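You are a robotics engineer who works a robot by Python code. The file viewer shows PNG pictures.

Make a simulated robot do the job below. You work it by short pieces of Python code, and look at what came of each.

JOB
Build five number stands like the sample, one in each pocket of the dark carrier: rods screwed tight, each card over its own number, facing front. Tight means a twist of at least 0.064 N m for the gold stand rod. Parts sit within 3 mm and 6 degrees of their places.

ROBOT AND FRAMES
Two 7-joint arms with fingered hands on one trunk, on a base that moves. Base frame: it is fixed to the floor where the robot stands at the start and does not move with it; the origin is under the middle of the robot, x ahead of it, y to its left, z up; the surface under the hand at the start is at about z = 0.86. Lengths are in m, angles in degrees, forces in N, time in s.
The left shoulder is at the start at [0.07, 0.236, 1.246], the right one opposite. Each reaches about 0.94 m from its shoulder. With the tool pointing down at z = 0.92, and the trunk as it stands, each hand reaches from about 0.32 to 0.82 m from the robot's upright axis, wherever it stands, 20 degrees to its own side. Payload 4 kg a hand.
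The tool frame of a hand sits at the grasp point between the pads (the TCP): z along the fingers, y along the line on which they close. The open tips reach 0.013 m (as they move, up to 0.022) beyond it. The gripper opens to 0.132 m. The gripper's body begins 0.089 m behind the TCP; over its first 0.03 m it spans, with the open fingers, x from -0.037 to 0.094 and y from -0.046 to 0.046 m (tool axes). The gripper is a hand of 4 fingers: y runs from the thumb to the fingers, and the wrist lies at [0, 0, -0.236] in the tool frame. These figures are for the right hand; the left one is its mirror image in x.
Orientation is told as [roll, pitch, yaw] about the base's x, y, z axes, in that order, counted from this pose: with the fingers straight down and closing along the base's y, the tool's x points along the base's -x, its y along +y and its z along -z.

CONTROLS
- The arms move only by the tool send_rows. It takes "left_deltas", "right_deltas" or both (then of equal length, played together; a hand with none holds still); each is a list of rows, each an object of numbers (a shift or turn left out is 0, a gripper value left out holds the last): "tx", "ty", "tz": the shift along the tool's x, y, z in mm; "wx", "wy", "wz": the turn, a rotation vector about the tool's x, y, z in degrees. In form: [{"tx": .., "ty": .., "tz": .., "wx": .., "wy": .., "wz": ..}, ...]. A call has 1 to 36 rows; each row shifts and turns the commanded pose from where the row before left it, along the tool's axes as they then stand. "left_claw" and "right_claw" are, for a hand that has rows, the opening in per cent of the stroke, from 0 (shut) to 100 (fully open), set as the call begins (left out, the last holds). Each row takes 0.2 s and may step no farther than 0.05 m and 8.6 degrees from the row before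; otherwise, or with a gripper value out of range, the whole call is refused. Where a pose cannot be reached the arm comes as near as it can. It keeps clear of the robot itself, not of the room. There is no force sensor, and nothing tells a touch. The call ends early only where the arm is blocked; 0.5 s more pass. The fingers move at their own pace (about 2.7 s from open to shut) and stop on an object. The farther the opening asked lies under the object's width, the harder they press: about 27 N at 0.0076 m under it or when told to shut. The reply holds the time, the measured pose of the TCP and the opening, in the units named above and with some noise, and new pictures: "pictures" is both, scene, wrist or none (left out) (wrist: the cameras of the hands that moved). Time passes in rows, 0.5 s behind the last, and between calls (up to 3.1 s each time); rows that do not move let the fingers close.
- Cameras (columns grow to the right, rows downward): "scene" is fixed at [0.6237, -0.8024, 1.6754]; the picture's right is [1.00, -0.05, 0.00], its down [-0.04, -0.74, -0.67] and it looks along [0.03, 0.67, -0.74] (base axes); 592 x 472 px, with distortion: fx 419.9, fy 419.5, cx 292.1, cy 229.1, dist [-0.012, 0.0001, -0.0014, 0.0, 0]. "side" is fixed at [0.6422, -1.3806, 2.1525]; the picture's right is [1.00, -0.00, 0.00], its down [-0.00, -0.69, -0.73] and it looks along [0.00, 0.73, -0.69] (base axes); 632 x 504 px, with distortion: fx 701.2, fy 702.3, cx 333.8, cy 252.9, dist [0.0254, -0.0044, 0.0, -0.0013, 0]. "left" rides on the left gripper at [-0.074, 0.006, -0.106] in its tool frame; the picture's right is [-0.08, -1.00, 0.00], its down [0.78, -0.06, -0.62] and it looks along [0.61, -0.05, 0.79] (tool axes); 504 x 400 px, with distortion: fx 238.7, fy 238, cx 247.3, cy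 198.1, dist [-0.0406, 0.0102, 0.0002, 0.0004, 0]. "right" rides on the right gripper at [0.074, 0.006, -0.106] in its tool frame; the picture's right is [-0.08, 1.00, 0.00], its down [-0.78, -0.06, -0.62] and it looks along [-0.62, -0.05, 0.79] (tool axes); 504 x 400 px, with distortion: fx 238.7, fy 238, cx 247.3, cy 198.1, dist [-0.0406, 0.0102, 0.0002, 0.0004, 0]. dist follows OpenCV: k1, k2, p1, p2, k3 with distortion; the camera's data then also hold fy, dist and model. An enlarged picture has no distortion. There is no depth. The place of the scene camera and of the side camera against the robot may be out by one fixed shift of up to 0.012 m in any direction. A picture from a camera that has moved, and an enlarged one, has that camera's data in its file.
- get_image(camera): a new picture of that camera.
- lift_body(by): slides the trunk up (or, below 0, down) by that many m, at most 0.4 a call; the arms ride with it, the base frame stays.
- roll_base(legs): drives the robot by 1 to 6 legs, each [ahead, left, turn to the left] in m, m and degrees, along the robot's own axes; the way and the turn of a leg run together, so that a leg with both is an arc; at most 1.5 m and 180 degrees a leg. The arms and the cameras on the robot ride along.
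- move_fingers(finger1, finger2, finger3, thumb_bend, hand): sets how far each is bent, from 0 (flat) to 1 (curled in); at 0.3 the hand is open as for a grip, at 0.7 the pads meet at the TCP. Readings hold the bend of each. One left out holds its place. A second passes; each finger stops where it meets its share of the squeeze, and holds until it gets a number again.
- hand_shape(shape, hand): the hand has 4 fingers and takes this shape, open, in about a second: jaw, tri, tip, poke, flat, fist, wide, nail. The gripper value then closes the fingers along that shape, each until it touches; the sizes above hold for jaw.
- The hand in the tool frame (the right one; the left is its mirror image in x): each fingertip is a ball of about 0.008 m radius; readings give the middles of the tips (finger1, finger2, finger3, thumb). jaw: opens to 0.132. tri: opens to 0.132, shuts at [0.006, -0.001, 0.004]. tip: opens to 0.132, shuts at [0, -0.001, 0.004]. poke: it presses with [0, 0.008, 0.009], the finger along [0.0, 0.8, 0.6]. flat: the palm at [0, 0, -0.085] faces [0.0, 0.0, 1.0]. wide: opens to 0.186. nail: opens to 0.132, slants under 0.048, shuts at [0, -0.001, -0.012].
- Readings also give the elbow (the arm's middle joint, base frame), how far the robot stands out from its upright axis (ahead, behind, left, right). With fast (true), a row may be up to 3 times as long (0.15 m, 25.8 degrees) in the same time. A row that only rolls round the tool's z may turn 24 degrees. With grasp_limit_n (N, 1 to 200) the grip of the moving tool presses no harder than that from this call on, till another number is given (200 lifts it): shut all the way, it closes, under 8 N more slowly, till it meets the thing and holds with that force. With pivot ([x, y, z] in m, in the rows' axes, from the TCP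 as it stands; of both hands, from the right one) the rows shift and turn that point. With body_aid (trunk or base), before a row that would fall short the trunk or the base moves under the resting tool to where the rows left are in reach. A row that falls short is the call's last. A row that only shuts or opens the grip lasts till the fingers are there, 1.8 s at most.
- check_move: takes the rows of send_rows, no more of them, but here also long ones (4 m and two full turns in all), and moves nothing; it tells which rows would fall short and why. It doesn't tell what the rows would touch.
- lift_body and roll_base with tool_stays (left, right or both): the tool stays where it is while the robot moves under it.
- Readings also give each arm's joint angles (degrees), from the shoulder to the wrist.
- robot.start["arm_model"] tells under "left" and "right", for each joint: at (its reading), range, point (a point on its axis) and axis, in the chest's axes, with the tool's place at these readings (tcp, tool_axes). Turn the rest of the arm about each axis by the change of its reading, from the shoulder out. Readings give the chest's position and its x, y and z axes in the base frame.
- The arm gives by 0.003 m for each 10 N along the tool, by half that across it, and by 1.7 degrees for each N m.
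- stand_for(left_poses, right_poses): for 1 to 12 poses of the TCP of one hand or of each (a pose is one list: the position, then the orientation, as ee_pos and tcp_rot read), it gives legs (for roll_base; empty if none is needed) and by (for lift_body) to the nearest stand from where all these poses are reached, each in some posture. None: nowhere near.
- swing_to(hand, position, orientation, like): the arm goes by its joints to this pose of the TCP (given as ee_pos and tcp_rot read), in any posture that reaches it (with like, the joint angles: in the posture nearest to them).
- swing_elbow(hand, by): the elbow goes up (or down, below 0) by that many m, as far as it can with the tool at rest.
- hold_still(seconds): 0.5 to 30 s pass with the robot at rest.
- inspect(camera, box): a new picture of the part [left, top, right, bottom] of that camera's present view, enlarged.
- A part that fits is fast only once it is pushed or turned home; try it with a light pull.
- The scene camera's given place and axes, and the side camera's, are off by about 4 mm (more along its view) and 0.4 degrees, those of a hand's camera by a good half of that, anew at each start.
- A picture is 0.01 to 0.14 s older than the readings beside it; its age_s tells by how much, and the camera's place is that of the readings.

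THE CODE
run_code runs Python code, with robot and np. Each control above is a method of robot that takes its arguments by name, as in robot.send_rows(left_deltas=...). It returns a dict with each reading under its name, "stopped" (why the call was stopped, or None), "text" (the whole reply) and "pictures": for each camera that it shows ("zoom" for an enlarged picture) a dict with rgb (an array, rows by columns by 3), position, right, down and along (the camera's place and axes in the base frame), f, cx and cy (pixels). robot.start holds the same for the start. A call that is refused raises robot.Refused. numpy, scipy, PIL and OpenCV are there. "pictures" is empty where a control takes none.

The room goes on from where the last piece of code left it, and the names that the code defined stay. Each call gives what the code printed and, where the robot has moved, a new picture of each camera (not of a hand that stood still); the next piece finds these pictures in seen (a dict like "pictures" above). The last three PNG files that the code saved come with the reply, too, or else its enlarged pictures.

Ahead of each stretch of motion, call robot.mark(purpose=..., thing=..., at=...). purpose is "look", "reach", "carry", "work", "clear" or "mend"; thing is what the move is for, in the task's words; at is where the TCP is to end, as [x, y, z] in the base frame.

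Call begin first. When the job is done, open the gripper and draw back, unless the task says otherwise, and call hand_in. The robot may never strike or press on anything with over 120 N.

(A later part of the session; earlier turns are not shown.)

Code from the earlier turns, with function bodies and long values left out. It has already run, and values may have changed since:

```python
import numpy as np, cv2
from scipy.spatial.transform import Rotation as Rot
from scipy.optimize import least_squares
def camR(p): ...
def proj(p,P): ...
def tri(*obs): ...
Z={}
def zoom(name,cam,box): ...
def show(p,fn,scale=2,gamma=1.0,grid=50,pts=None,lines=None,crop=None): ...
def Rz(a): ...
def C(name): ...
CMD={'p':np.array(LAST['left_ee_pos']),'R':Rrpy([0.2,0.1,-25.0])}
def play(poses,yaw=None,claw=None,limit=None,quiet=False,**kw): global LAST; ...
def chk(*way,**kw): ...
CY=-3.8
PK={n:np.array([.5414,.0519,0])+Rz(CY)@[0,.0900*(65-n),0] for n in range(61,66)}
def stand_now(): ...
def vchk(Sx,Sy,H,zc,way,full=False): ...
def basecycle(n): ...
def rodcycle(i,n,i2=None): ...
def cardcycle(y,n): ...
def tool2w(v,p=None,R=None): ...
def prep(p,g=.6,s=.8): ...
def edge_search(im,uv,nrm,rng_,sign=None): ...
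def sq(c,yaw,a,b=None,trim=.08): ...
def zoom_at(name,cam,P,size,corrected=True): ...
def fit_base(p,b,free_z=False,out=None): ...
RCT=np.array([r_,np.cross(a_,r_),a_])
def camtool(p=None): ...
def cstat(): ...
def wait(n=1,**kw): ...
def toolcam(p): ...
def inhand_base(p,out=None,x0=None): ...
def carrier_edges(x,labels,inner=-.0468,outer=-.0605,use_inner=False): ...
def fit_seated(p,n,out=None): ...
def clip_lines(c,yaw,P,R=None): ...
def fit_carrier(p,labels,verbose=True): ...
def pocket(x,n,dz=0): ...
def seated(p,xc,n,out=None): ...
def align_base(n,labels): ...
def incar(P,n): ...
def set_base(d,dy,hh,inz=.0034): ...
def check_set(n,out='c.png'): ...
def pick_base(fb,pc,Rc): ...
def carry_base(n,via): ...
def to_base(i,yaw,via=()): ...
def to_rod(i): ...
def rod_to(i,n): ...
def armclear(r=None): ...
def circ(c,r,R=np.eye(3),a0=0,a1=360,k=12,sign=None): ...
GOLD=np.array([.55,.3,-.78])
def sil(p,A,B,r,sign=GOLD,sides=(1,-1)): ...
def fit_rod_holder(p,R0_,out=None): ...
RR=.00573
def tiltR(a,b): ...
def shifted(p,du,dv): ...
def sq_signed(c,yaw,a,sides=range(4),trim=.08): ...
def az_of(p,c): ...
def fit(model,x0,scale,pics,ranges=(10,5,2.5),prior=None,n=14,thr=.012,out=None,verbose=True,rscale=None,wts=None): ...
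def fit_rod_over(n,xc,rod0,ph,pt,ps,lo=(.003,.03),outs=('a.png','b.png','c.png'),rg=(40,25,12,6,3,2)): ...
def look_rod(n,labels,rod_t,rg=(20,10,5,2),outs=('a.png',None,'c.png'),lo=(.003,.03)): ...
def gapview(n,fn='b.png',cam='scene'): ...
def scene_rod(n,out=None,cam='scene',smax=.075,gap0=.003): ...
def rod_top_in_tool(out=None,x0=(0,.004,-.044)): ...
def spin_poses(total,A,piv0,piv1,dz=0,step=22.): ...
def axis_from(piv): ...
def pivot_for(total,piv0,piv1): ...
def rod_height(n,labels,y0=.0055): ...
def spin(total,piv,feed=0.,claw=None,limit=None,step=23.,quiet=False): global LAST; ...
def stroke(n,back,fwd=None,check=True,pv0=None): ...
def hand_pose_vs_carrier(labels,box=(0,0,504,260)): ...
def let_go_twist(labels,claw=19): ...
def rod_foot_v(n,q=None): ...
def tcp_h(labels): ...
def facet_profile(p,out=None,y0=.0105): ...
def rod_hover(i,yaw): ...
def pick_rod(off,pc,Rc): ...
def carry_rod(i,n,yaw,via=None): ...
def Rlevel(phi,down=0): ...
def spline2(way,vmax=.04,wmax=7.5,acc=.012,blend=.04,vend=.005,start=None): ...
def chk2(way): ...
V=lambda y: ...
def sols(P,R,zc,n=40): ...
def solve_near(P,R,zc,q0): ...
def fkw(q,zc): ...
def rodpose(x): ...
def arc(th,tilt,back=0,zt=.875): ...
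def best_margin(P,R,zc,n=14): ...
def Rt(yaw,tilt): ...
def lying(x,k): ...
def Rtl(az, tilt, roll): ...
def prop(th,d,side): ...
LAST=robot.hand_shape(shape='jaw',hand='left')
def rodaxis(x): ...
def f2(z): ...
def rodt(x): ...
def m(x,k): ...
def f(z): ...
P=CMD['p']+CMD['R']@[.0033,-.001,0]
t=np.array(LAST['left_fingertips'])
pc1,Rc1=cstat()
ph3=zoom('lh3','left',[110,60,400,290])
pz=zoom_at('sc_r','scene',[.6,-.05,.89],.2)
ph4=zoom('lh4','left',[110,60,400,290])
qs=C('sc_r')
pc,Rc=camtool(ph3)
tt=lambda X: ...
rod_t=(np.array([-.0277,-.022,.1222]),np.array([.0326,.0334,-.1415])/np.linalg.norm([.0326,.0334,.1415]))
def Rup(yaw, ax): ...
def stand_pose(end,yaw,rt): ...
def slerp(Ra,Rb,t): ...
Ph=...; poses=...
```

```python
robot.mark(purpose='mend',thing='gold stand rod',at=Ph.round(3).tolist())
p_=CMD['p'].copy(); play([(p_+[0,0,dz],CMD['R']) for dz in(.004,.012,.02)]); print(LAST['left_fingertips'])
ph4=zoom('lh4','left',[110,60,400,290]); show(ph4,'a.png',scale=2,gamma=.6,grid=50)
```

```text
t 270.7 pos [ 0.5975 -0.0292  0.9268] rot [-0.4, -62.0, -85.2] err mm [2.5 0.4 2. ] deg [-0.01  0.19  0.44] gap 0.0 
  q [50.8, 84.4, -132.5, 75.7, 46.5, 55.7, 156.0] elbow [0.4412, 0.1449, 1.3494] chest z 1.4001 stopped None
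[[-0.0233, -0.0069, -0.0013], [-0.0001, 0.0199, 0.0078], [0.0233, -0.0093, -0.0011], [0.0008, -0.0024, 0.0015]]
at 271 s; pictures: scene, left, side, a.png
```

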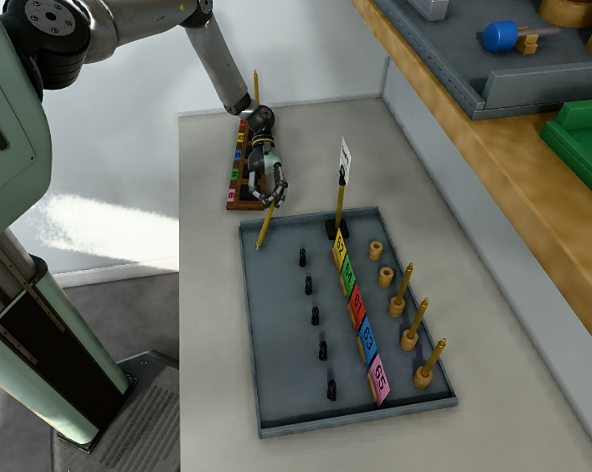

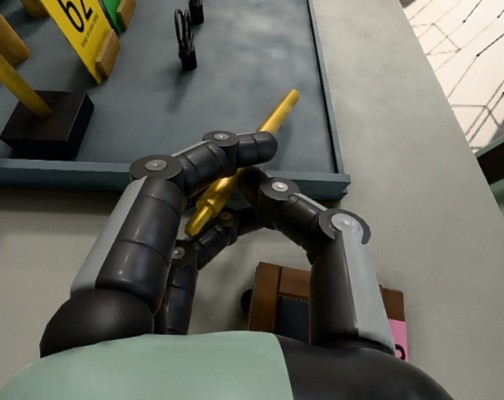

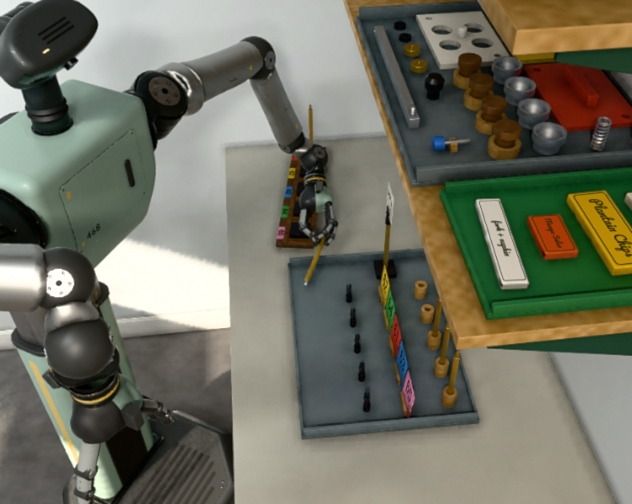

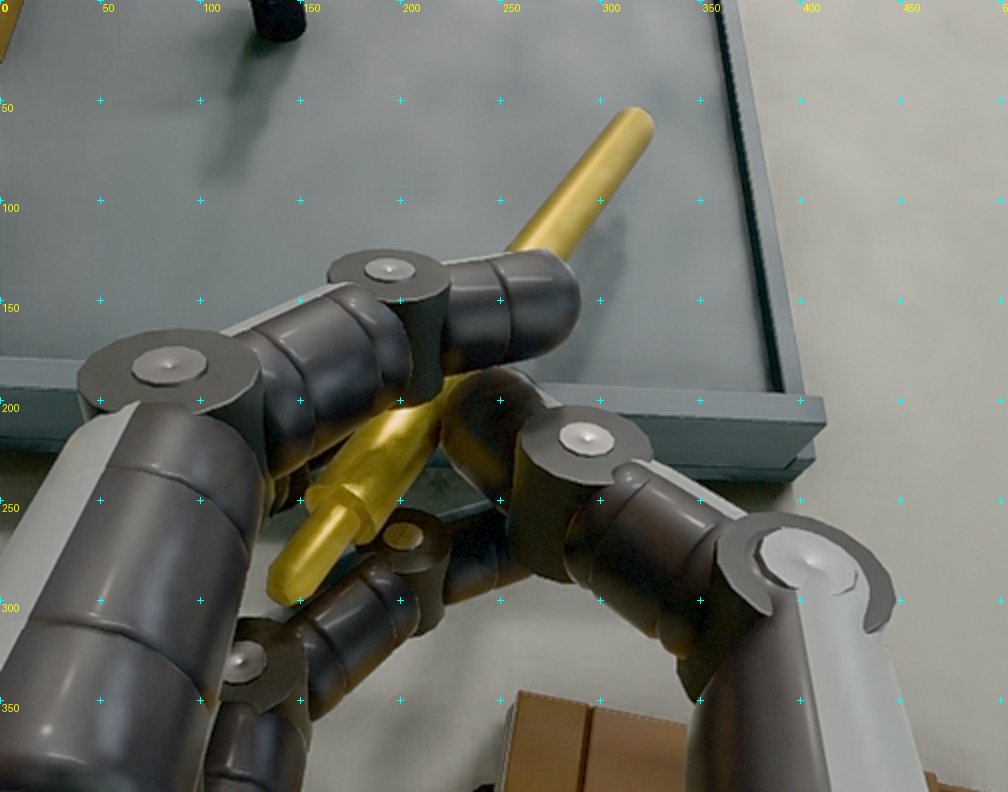

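```python
pz=zoom_at('sc_r','scene',[.6,-.06,.9],.2); show(pz,'c.png',scale=1.7,gamma=.7,grid=50)
ph5=zoom('lh5','left',[110,60,400,290]); print('change',np.abs(cv2.blur(ph5['rgb'].astype(float)-ph4['rgb'],(5,5))).max()); show(ph5,'a.png',scale=2,gamma=.6,grid=50)
```

```text
change 36.6
at 271 s; pictures: c.png, a.png
```

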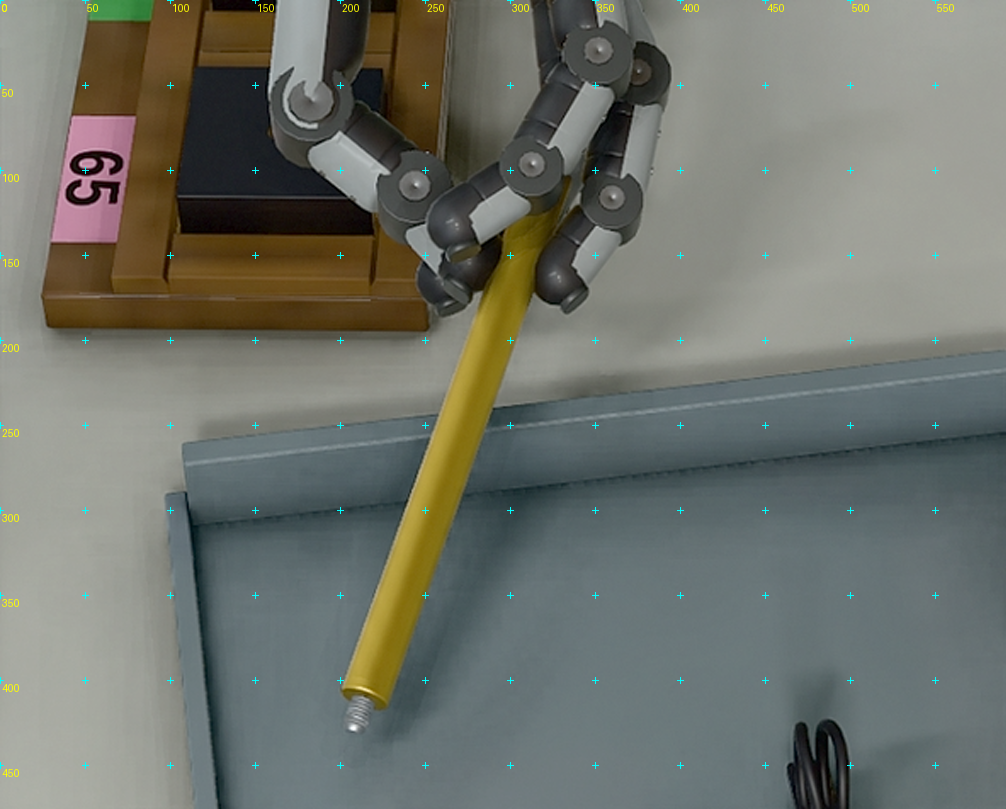

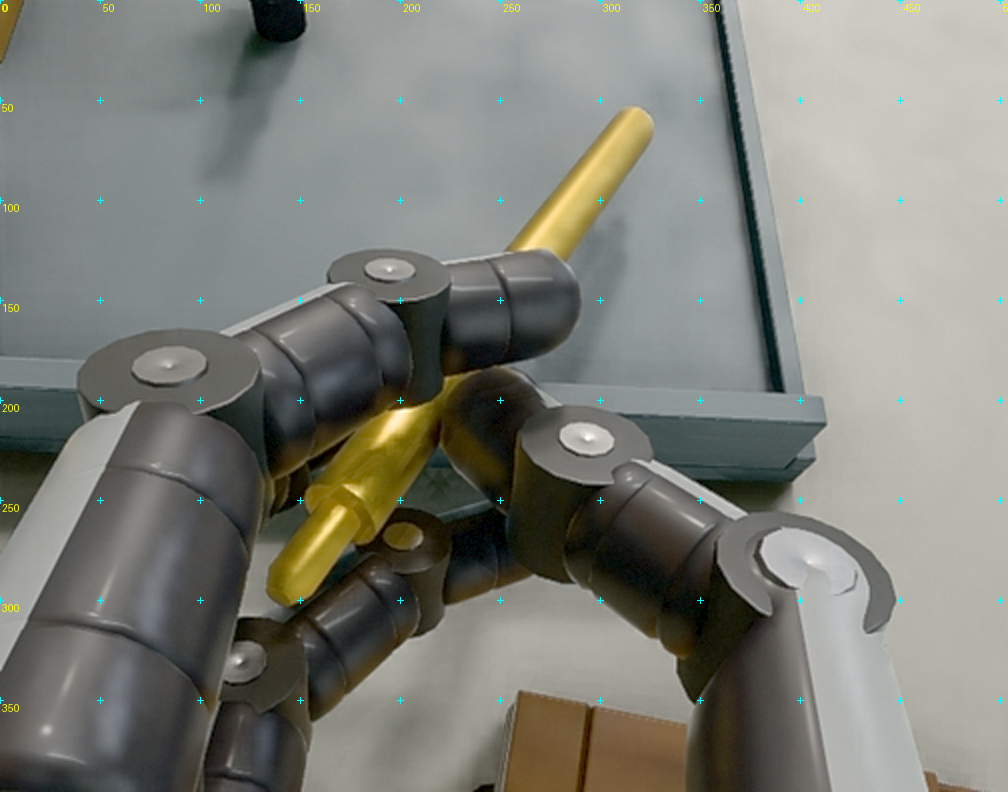

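```python
qs=C('sc_r'); pc,Rc=camtool(ph5); tt=lambda X:(Rc.T@(X-pc)*1000).round(1)
X,e=tri((qs,214.5,409),(ph5,316.5,62.5)); print(X,e,tt(X))
def f(z):
    o,a=rodt(z*[.001,.001,.001,1,1]); W=lambda P:pc+Rc@P; q=toolcam(ph5)
    return np.r_[proj(q,o)[0]-[170.5,256.5],proj(q,o+a*.0162)[0]-[141.5,297],proj(q,o-a*.15)[0]-[316.5,62.5],(proj(qs,W(o-a*.15))[0]-[214.5,409])*.5,(proj(qs,W(o-a*.128))[0]-proj(qs,W(o-a*.15))[0]-[22,-57.5])*[.3,0]]
s=least_squares(f,[4,18,-18,9,22]); print(s.x.round(1),s.fun.round(1)); o,a=rodt(s.x*[.001,.001,.001,1,1])
print('at pinch',((o+a*(.0055-o[2])/a[2])*1000).round(1),'end',((o-a*.15)*1000).round(1))
rod_t=(o-a*.15,a)
for yI in(300,330):
    Hh=np.r_[PK[62][:2]+[-.0015,0],.8935+.0095+.008]; Ph,Rh=stand_pose(Hh,yI,rod_t); Rm=Rup(285,rod_t[1]); R0_=CMD['R']; p_=CMD['p']
    way=[(p_+[0,0,.03],R0_),([.60,-.015,1.0],slerp(R0_,Rm,.25)),([.595,.03,1.05],slerp(R0_,Rm,.65)),([.58,.14,1.058],Rm),(Ph+[0,-.01,.012],Rh),(Ph,Rh)]
    poses=spline2(way,vmax=.035,wmax=6,acc=.008,blend=.035,vend=.004)
    tw=[stand_pose(Hh-[0,0,.014],yI-k*20,rod_t) for k in range(0,9)]
    print(yI,len(poses),chk2(poses),'|',chk2(way+tw))
print([ (P+R@(rod_t[0]-rod_t[1]*.0095)).round(3).tolist() for P,R in poses[:16]])
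```

```text
[ 0.5655 -0.1456  0.8903] [0.5, 0.5] [-20.3 -39.7 115.2]
[  0.5  18.7 -20.5   8.6  23.1] [ 1.7 -1.2 -1.6  1.3  0.6 -0.   0.7  1.3 -1.7  0. ]
at pinch [-3.4  7.6  5.5] end [-20.1 -39.7 116.1]
300 23 every row is in reach | every row is in reach
330 25 every row is in reach | every row is in reach
[[0.56, -0.153, 0.893], [0.561, -0.152, 0.908], [0.565, -0.147, 0.916], [0.57, -0.138, 0.918], [0.575, -0.128, 0.921], [0.58, -0.114, 0.922], [0.583, -0.098, 0.922], [0.586, -0.08, 0.923], [0.589, -0.061, 0.924], [0.592, -0.041, 0.927], [0.593, -0.014, 0.927], [0.593, 0.02, 0.925], [0.592, 0.058, 0.924], [0.591, 0.095, 0.923], [0.589, 0.134, 0.924], [0.585, 0.164, 0.923]]
at 271 s; pictures: scene, side
```

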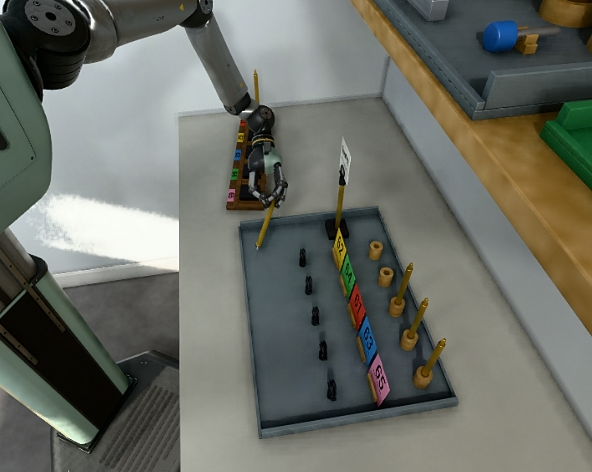

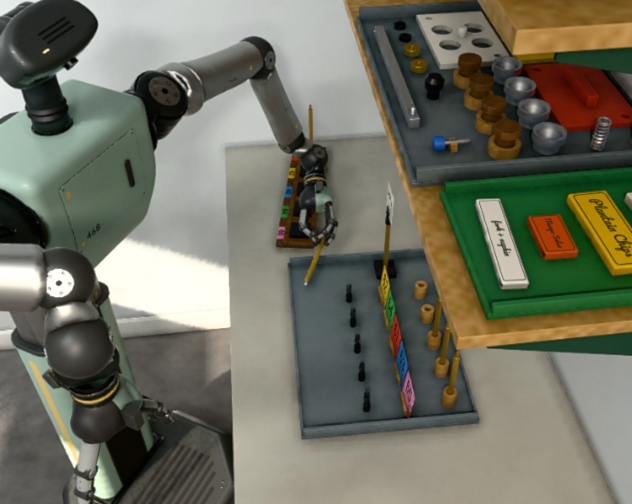

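```python
robot.mark(purpose='carry',thing='gold stand rod',at=Ph.round(3).tolist())
play(poses,yaw=330); pc,Rc=cstat(); print(LAST['left_fingertips'])
pl=robot.get_image(camera='left')['pictures']['left']; show(pl,'a.png',scale=2,gamma=.6,grid=50)
pz=zoom_at('sc_g','scene',[*PK[62][:2],.95],.1); show(pz,'c.png',scale=1.7,gamma=.7,grid=50)
```

```text
t 276.2 pos [0.5516 0.3153 1.0366] rot [23.0, 8.1, -28.3] err mm [0.9 0.6 1.6] deg [-0.03  0.26  0.1 ] gap 0.0 
  q [43.0, 120.1, -87.3, 102.7, -48.3, -11.4, 163.4] elbow [0.3158, 0.1761, 1.5104] chest z 1.4002 stopped None
  cam-derived tcp [0.5525 0.3153 1.0384] err mm [1.8 0.6 3.5] deg [0.03 0.06 0.05]
[[-0.0237, -0.0089, -0.0006], [0.0002, 0.0164, 0.007], [0.0224, -0.0126, -0.0007], [0.0004, -0.0059, 0.004]]
at 276 s; pictures: scene, left, side, a.png, c.png
```

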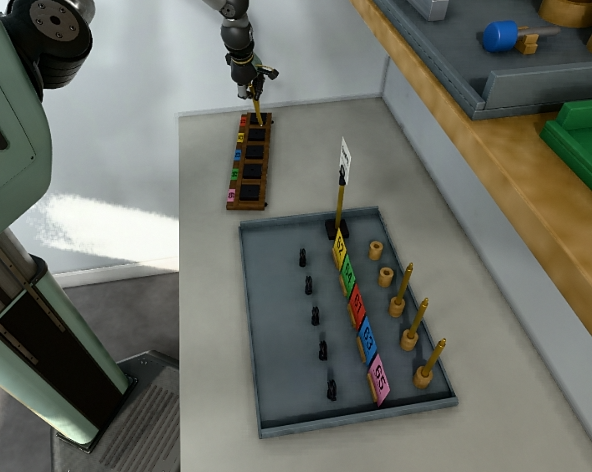

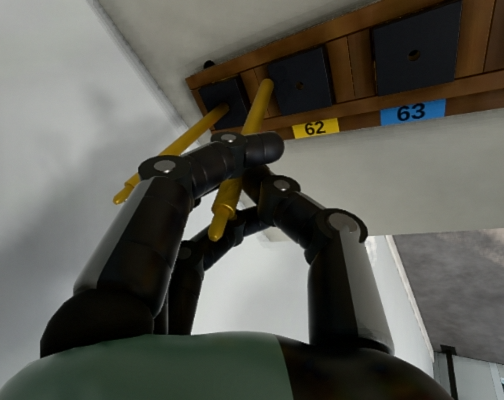

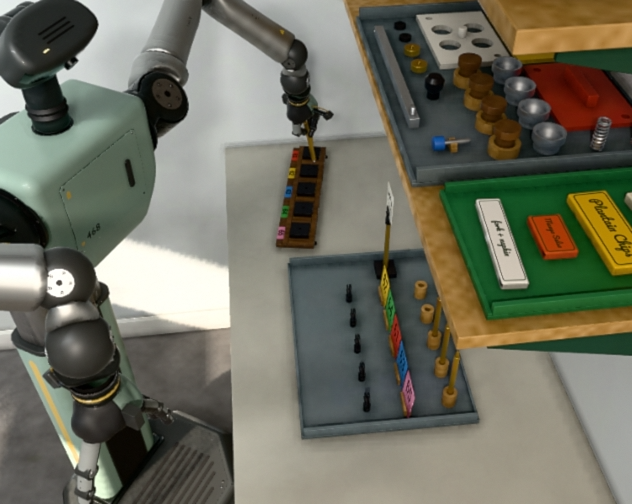

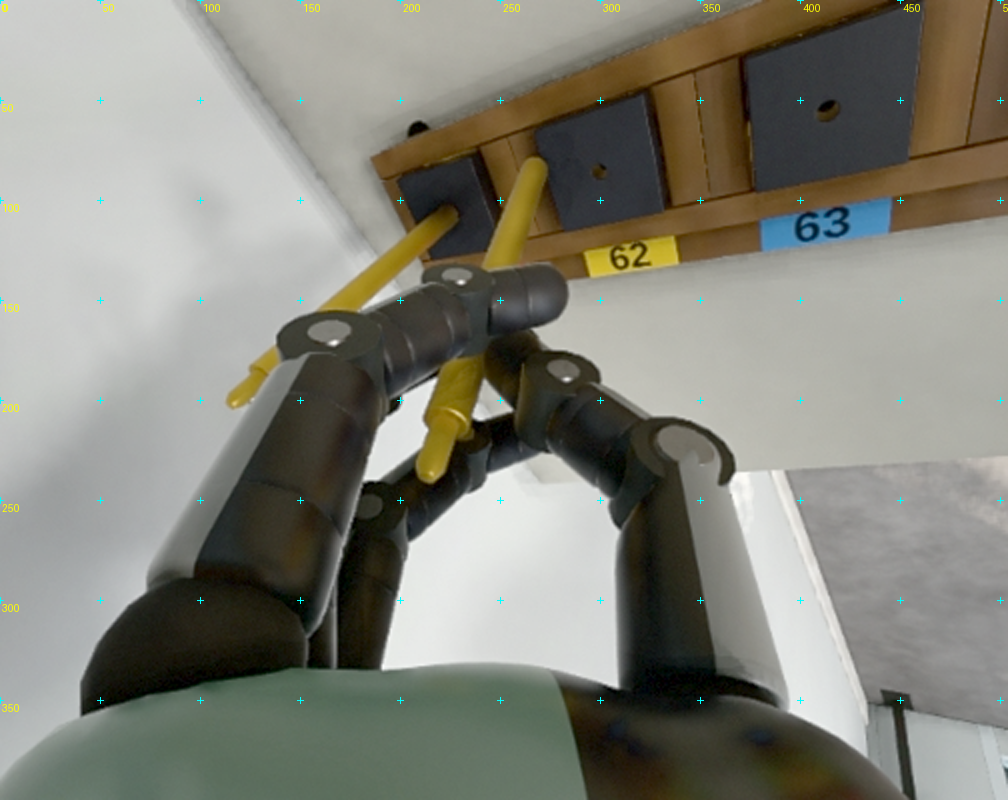

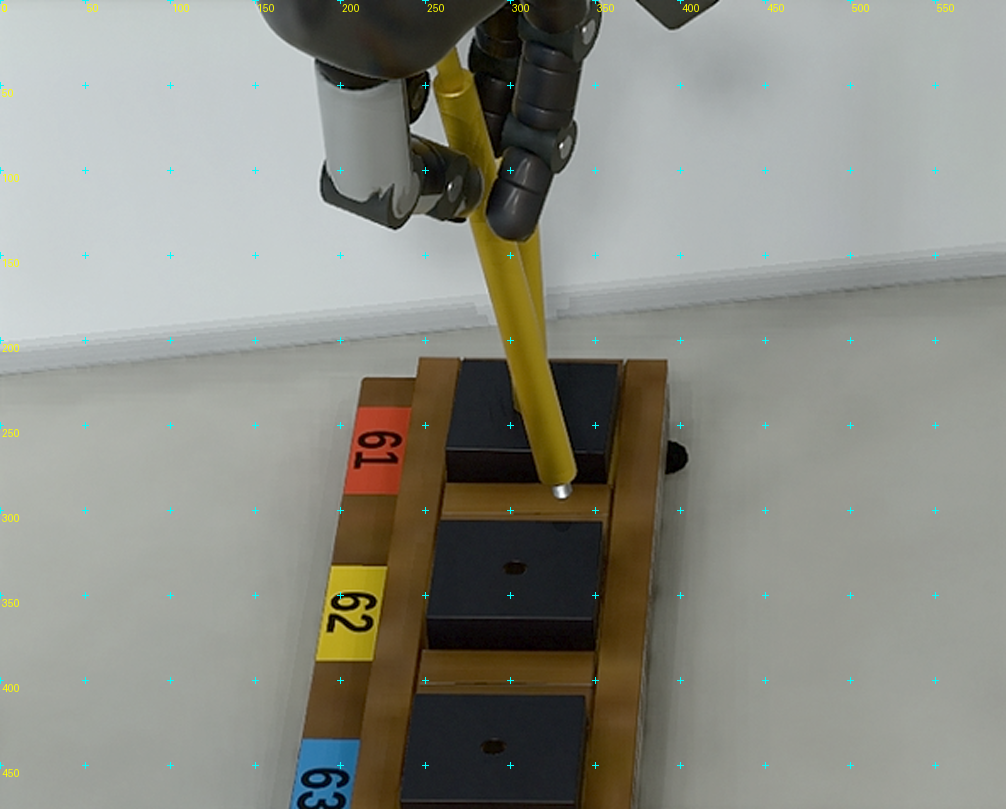

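```python
def meas_rod(n,rt,labels,outs=('a.png','b.png','c.png'),rg=(25,12,6,3,2),guess=None):
    pl=robot.get_image(camera='left')['pictures']['left']; pc,Rc=camtool(pl); pc2,_=camtool(); pc=(pc+pc2)/2
    end=pc+Rc@rt[0]; ax=Rc@rt[1]
    def zbox(P,w): 
        u,v=proj(pl,P)[0]; u=np.clip(u,w/2,504-w/2); v=np.clip(v,w*.4,400-w*.4); return [u-w/2,v-w*.397,u+w/2,v+w*.397]
    ph=zoom('lb2','left',zbox((end+np.r_[PK[n][:2],.8935])/2,110)); pt=zoom('lb3','left',zbox(end+ax*.152,90)); ps=zoom_at('sc_g','scene',[*PK[n][:2],.95],.1)
    pch,_=camtool(ph)
    # give all hand pictures one camera pose
    pt=dict(pt); pt['position']=ph['position']
    Rd=camR(ph).T@RCT@(camR(pt).T@RCT).T if False else np.eye(3)
    c=np.r_[PK[n][:2],.8935]; hole=guess if guess is not None else c
    b=fit(lambda x,k:(ph,sq_signed(x[:3],x[3],.0508)),[*hole,CY],[.001]*3+[1],[ph],ranges=(14,6,2),prior=[.004,.004,.00003,3],thr=.008)
    B=b[:3]
    sh=fit(lambda x,k:(shifted(ps,*x),sq_signed(B,b[3],.0508,sides=(1,3),trim=.15)+[(e[0],e[1],Rz(b[3])@[0,1.,0],np.array([.3,.55,.8])) for e in[sq(B,b[3],.0508)[2]]]),[0,0],[1,1],[ps],ranges=(6,3,2),thr=.005)
    p2=shifted(ps,*sh)
    def m(x,k):
        R=tiltR(x[3],x[4]); o=B+x[:3]; at=lambda s:o+R[:,2]*s; p=(ph,pt,p2)[k]
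        v=np.array(p['position'])-o; v-=R[:,2]*(v@R[:,2]); v/=np.linalg.norm(v); Ra=np.c_[v,np.cross(R[:,2],v),R[:,2]]
        if k==0: return p,sil(p,at(.003),at(.035),RR)+circ(at(.0002),RR-.0002,Ra,-70,70,5,GOLD)
        if k==1: return p,sil(p,at(.138),at(.148),RR)+sil(p,at(.155),at(.161),.0034)+circ(at(.1662),.0021,Ra,130,230,2,GOLD)
        return p,sil(p,at(.004),at(.04),RR)+sil(p,at(.04),at(.075),RR)+circ(at(.0002),RR-.0002,Ra,40,75,1,GOLD)+circ(at(.0002),RR-.0002,Ra,-75,-40,1,GOLD)
    x0=np.r_[end-B,-np.degrees(np.arcsin(ax[1])),np.degrees(np.arctan2(ax[0],ax[2]))]
    x=fit(m,x0,[.001]*3+[1,1],[ph,pt,p2],ranges=rg,n=8,out=list(outs),rscale=[.7,1,.3],wts=[1,.4,1.5])
    pc,Rc=camtool(ph); o=B+x[:3]; axr=tiltR(*x[3:])[:,2]; rt2=(Rc.T@(o-pc),Rc.T@axr)
    print('base',b,'shift',sh.round(1),'\nbody end from hole mm',(x[:3]*1000).round(2),'tilt',x[3:].round(2),'in tool',(rt2[0]*1000).round(1),rt2[1].round(3),'at pinch',((rt2[0]+rt2[1]*(.0055-rt2[0][2])/rt2[1][2])*1000).round(1))
    return b,x,rt2
qs=C('sc_g'); pc,Rc=camtool(pl); tt=lambda X:Rc.T@(X-pc)
E_,e1=tri((qs,328,279),(pl,268,84)); S_,e2=tri((qs,267,47),(pl,224,210)); print(E_,e1,S_,e2,np.linalg.norm(S_-E_))
rod_t=(tt(E_),Rc.T@(S_-E_)/np.linalg.norm(S_-E_)); print(rod_t)
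b,xr,rod_t=meas_rod(62,rod_t,None)
```

```text
[0.5747 0.3431 0.9107] [0.3, 0.3] [0.5536 0.3187 1.0591] [0.1, 0.1] 0.1519221682207265
(array([-0.0239, -0.0172,  0.1293]), array([ 0.1805,  0.1869, -0.9657]))
  fit: n [(30, 56)] median px [np.float64(0.06)]
  fit: n [(36, 42)] median px [np.float64(0.38)]
  fit: n [(47, 56), (32, 48), (38, 48)] median px [np.float64(0.46), np.float64(0.14), np.float64(0.85)]
base [ 0.5609  0.3221  0.8935 -4.1308] shift [-2.6  4.8] 
body end from hole mm [14.3  20.03 21.81] tilt [ 9.93 -7.35] in tool [-24.2 -15.9 124.7] [ 0.165  0.184 -0.969] at pinch [-3.9  6.7  5.5]
at 276 s; pictures: a.png, b.png, c.png
```

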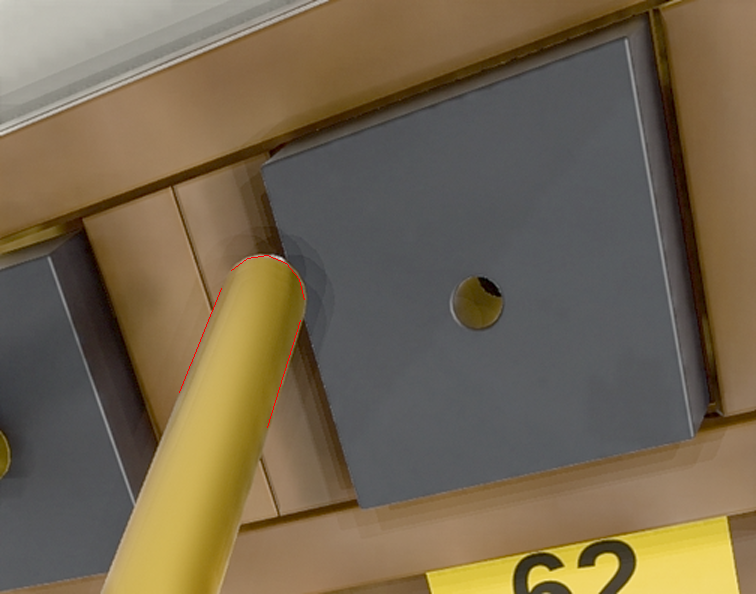

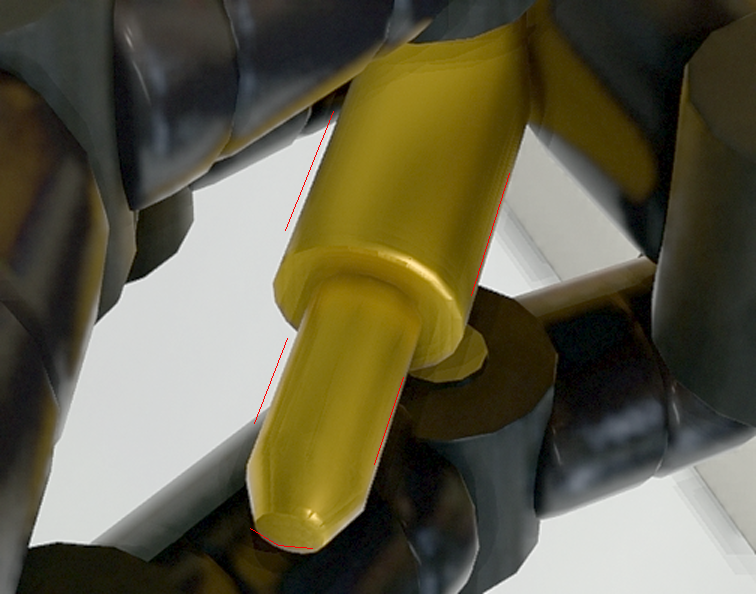

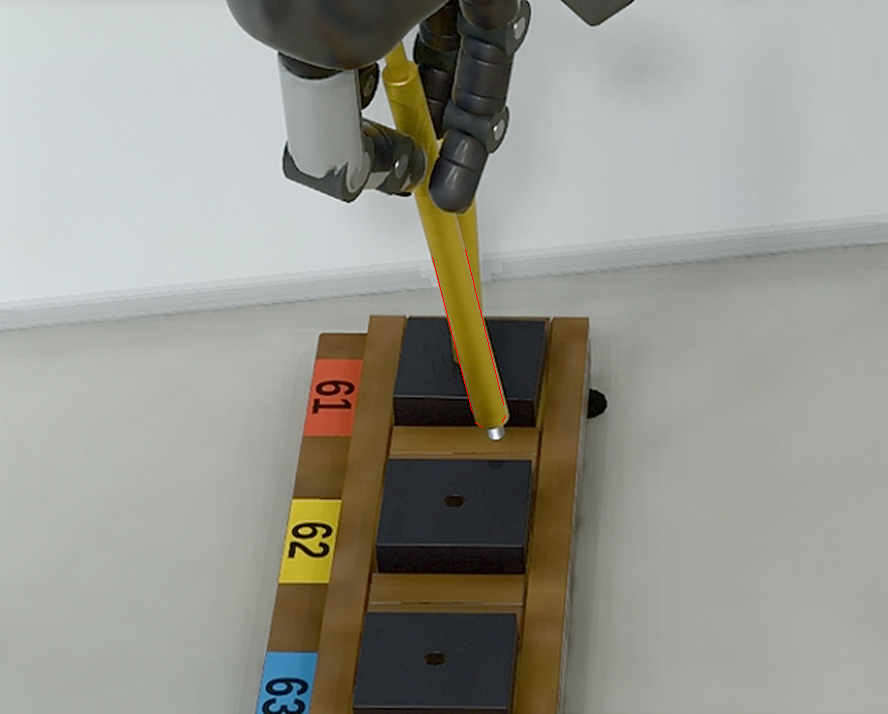

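```python
def rod_move(b,xr,gap,turn=0,frac=1):
    """commanded pose that stands the rod upright over the hole with its body end at this gap, turned about the vertical"""
    o=b[:3]+xr[:3]; ax=tiltR(*xr[3:])[:,2]; w=np.cross(ax,[0,0,1]); dR=Rz(turn)@Rot.from_rotvec(w/np.linalg.norm(w)*np.arccos(ax[2])*frac).as_matrix()
    bias=BIAS; return b[:3]+[0,0,gap]+dR@(CMD['p']+bias-o)-bias,dR@CMD['R']
BIAS=camtool(Z['lb2'])[0]-CMD['p']; print(BIAS)
P1,R1=rod_move(b,xr,.0145)
play(spline2([(P1,R1)],vmax=.02,wmax=4,acc=.008,vend=.004)); cstat(); print(LAST['left_fingertips'])
b,xr,rod_t=meas_rod(62,rod_t,None)
```

```text
[0.0018 0.0006 0.0035]
t 277.7 pos [0.5532 0.3168 1.0348] rot [10.9, 9.6, -30.1] err mm [0.6 0.3 2.5] deg [0.21 0.06 0.13] gap 0.0 
  q [41.4, 115.9, -83.3, 90.8, -55.3, 4.9, 156.0] elbow [0.3381, 0.1782, 1.4972] chest z 1.4002 stopped None
  cam-derived tcp [0.5535 0.3159 1.0331] err mm [ 0.9 -0.6  0.8] deg [-0.   -0.06  0.09]
[[-0.0237, -0.0089, -0.0006], [0.0002, 0.0164, 0.007], [0.0224, -0.0126, -0.0007], [0.0004, -0.0059, 0.004]]
  fit: n [(40, 56)] median px [np.float64(0.19)]
  fit: n [(38, 42)] median px [np.float64(0.4)]
  fit: n [(56, 56), (32, 48), (28, 48)] median px [np.float64(0.43), np.float64(0.24), np.float64(0.48)]
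base [ 0.5598  0.3209  0.8935 -4.1329] shift [0.4 3.4] 
body end from hole mm [ 0.92  1.38 10.8 ] tilt [ 0.3  -0.93] in tool [-24.1 -14.7 126.1] [ 0.174  0.172 -0.97 ] at pinch [-2.4  6.7  5.5]
at 278 s; pictures: scene, left, side, a.png, b.png, c.png
```

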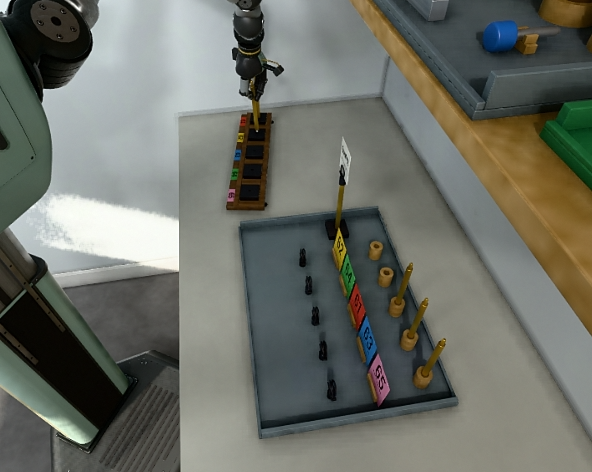

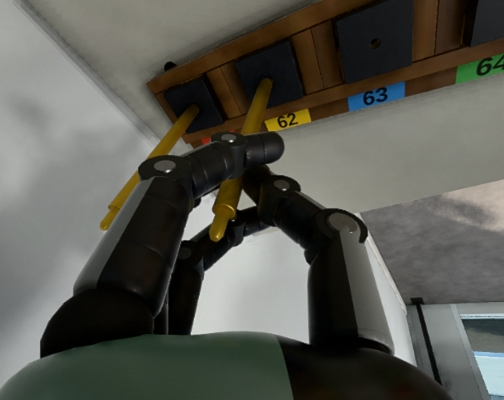

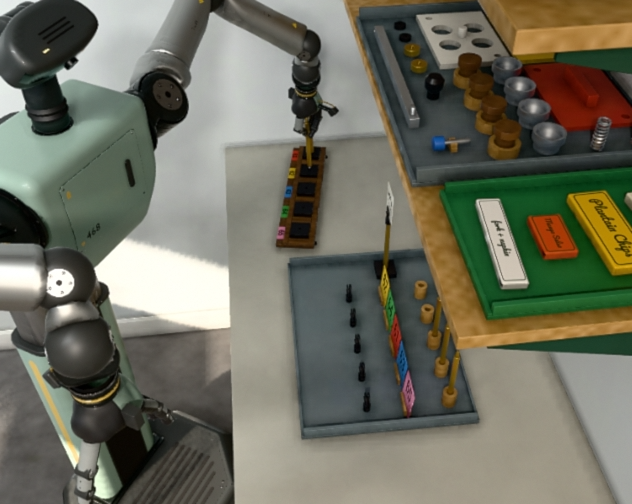

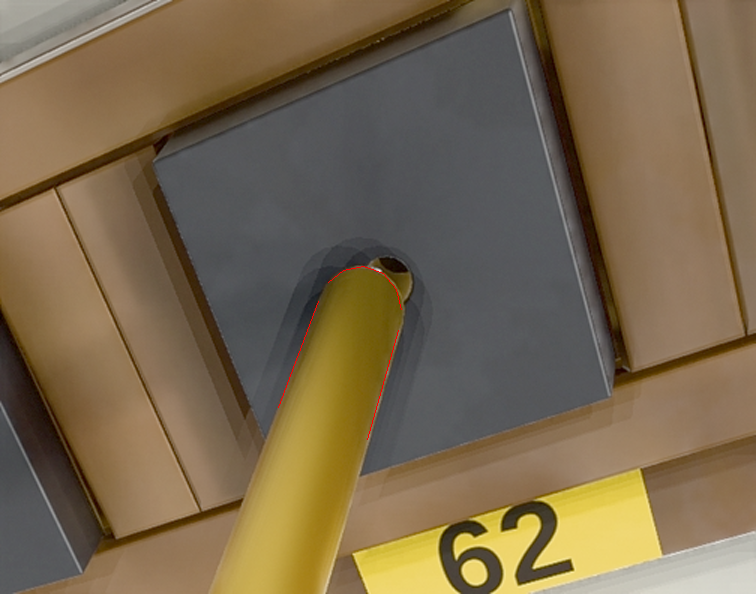

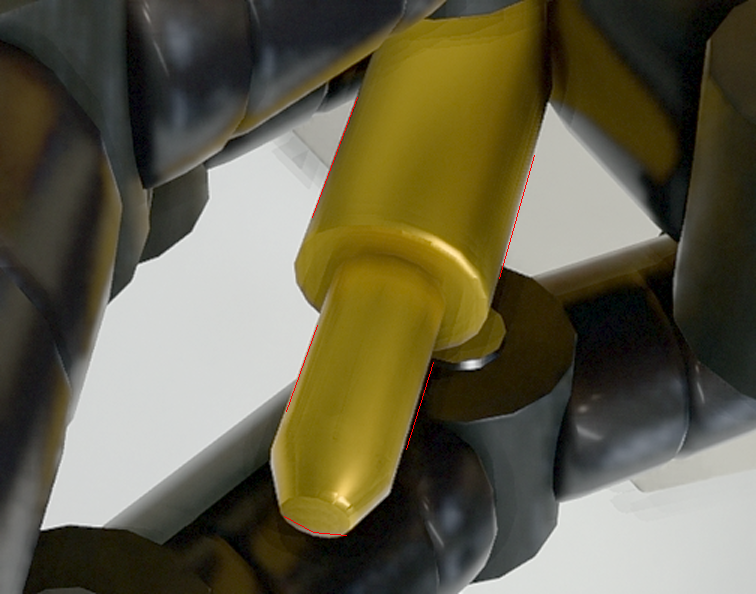

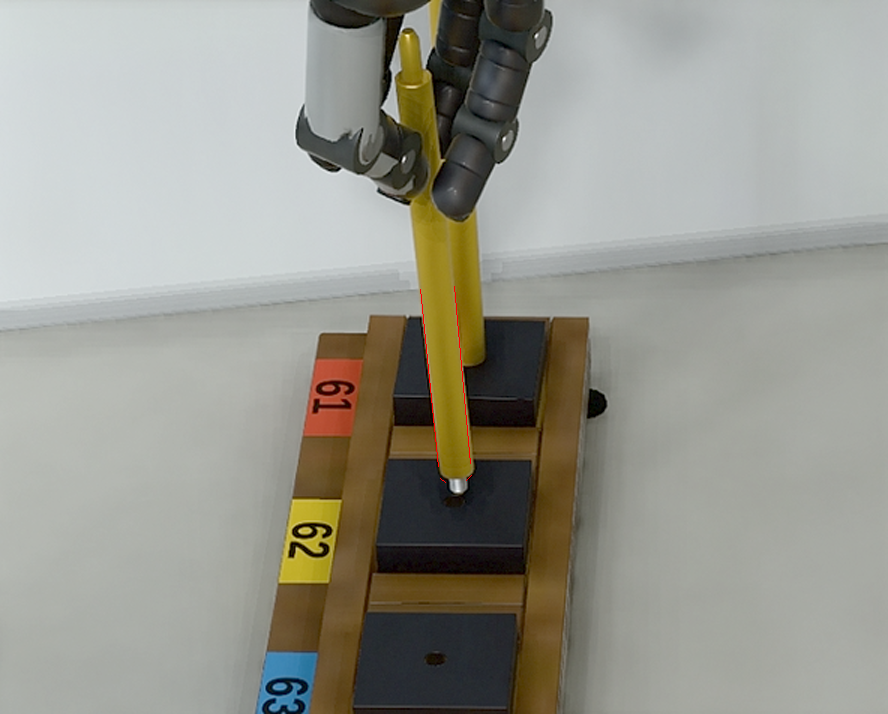

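```python
BIAS=camtool(Z['lb2'])[0]-CMD['p']
robot.mark(purpose='work',thing='gold stand rod',at=[.553,.316,1.026])
seq=[rod_move(b,xr,g) for g in(.0108,.0095,.007,.0045,.003)]
play(seq); cstat(); print(LAST['left_fingertips'])
b,xr,rod_t=meas_rod(62,rod_t,None,rg=(14,7,3,2),outs=('a.png',None,'c.png'))
```

```text
t 278.9 pos [0.5537 0.3144 1.0272] rot [9.9, 10.2, -30.5] err mm [-0.  -1.4  2.6] deg [-0.04  0.15 -0.1 ] gap 0.0 
  q [40.8, 114.2, -83.1, 89.2, -55.9, 5.5, 155.6] elbow [0.3455, 0.1771, 1.4881] chest z 1.4002 stopped None
  cam-derived tcp [0.554  0.3139 1.0259] err mm [ 0.2 -1.9  1.2] deg [-0.08  0.07  0.12]
[[-0.0237, -0.0089, -0.0006], [0.0002, 0.0164, 0.007], [0.0224, -0.0126, -0.0007], [0.0004, -0.0059, 0.004]]
  fit: n [(39, 56)] median px [np.float64(0.15)]
  fit: n [(39, 42)] median px [np.float64(0.43)]
  fit: n [(48, 56), (30, 48), (29, 48)] median px [np.float64(0.4), np.float64(0.26), np.float64(0.5)]
base [ 0.5596  0.3205  0.8935 -4.0827] shift [0.2 2.7] 
body end from hole mm [-0.51 -0.29  3.52] tilt [0.36 0.23] in tool [-23.9 -13.9 126.1] [ 0.169  0.166 -0.972] at pinch [-2.9  6.8  5.5]
at 279 s; pictures: scene, left, side, a.png, c.png
```

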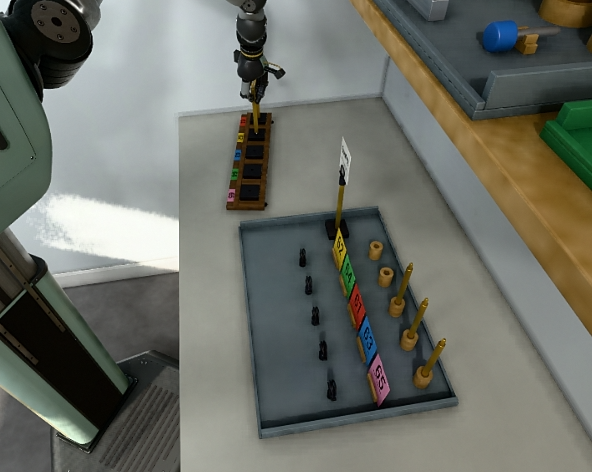

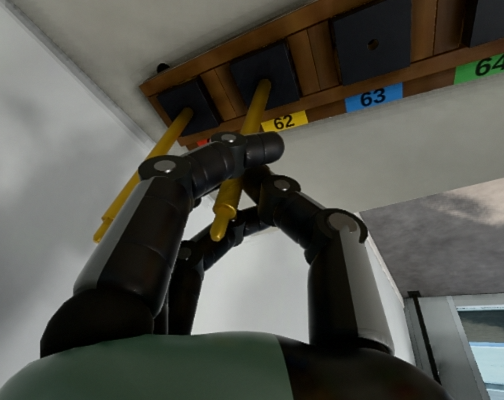

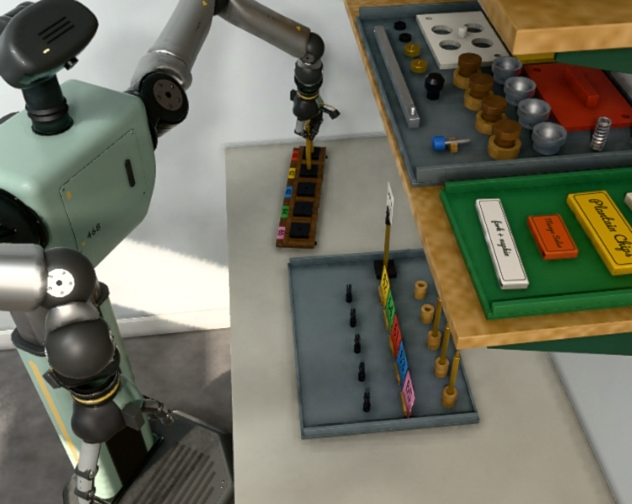

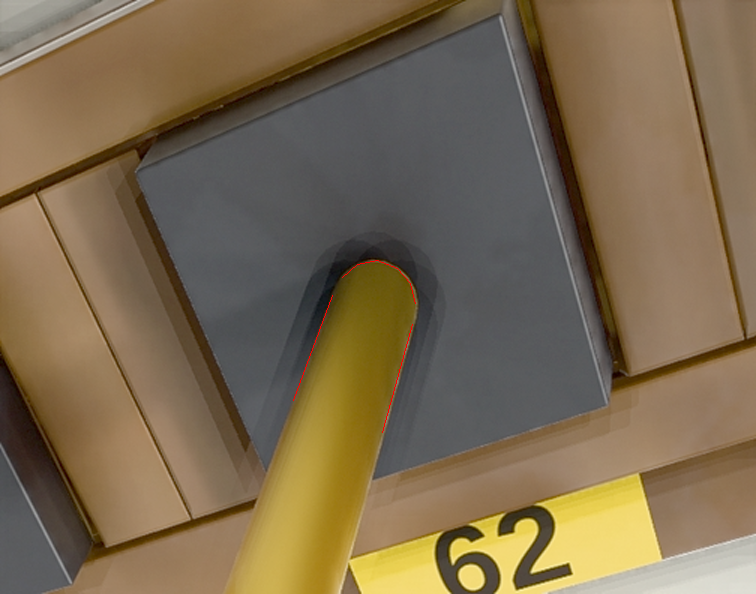

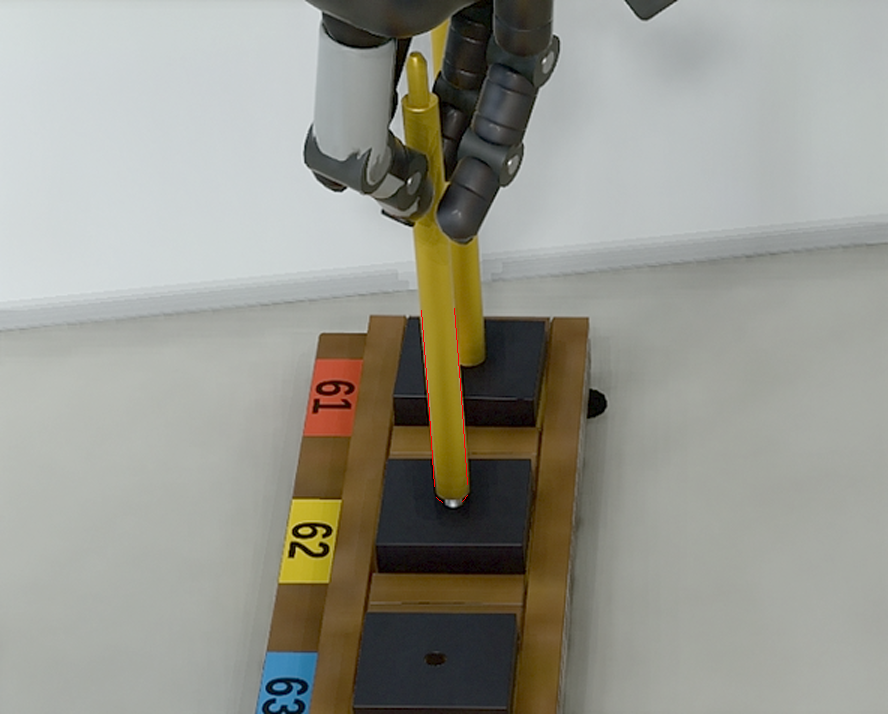

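```python
scene_rod(62)
BIAS=camtool(Z['lb2'])[0]-CMD['p']; g0=xr[2]
angs=np.r_[0,4,np.arange(12,173,8),176,178]
seq=[rod_move(b,xr,g0-.0013-a_/360*.001,turn=-a_) for a_ in angs]
print(chk2(seq))
play(seq,yaw=330-178); cstat(); print(LAST['left_fingertips']); scene_rod(62,out='b.png')
pz=zoom_at('sc_g','scene',[*PK[62][:2],.95],.1); show(pz,'c.png',scale=1.7,gamma=.7,grid=50)
```

```text
stand 62 base xy mm [ 0.8 -3.5] yaw -3.5 | rod dx 0.01 gap 5.16 lean x -0.28
every row is in reach
t 284.1 pos [0.5642 0.3288 1.0249] rot [9.7, 9.6, 151.6] err mm [-0.6  0.7  2. ] deg [0.15 0.04 0.04] gap 0.0 
  q [6.3, 111.1, -89.2, 68.6, 3.2, 52.8, -0.9] elbow [0.4032, 0.1597, 1.497] chest z 1.4014 stopped None
  cam-derived tcp [0.564  0.327  1.0255] err mm [-0.8 -1.1  2.7] deg [0.1  0.31 0.15]
[[-0.0237, -0.0089, -0.0006], [0.0002, 0.0164, 0.007], [0.0224, -0.0126, -0.0007], [0.0004, -0.0059, 0.004]]
stand 62 base xy mm [ 1.  -2.9] yaw -5.5 | rod dx 0.06 gap 4.3 lean x 0.6
at 284 s; pictures: scene, left, side, b.png, c.png
```

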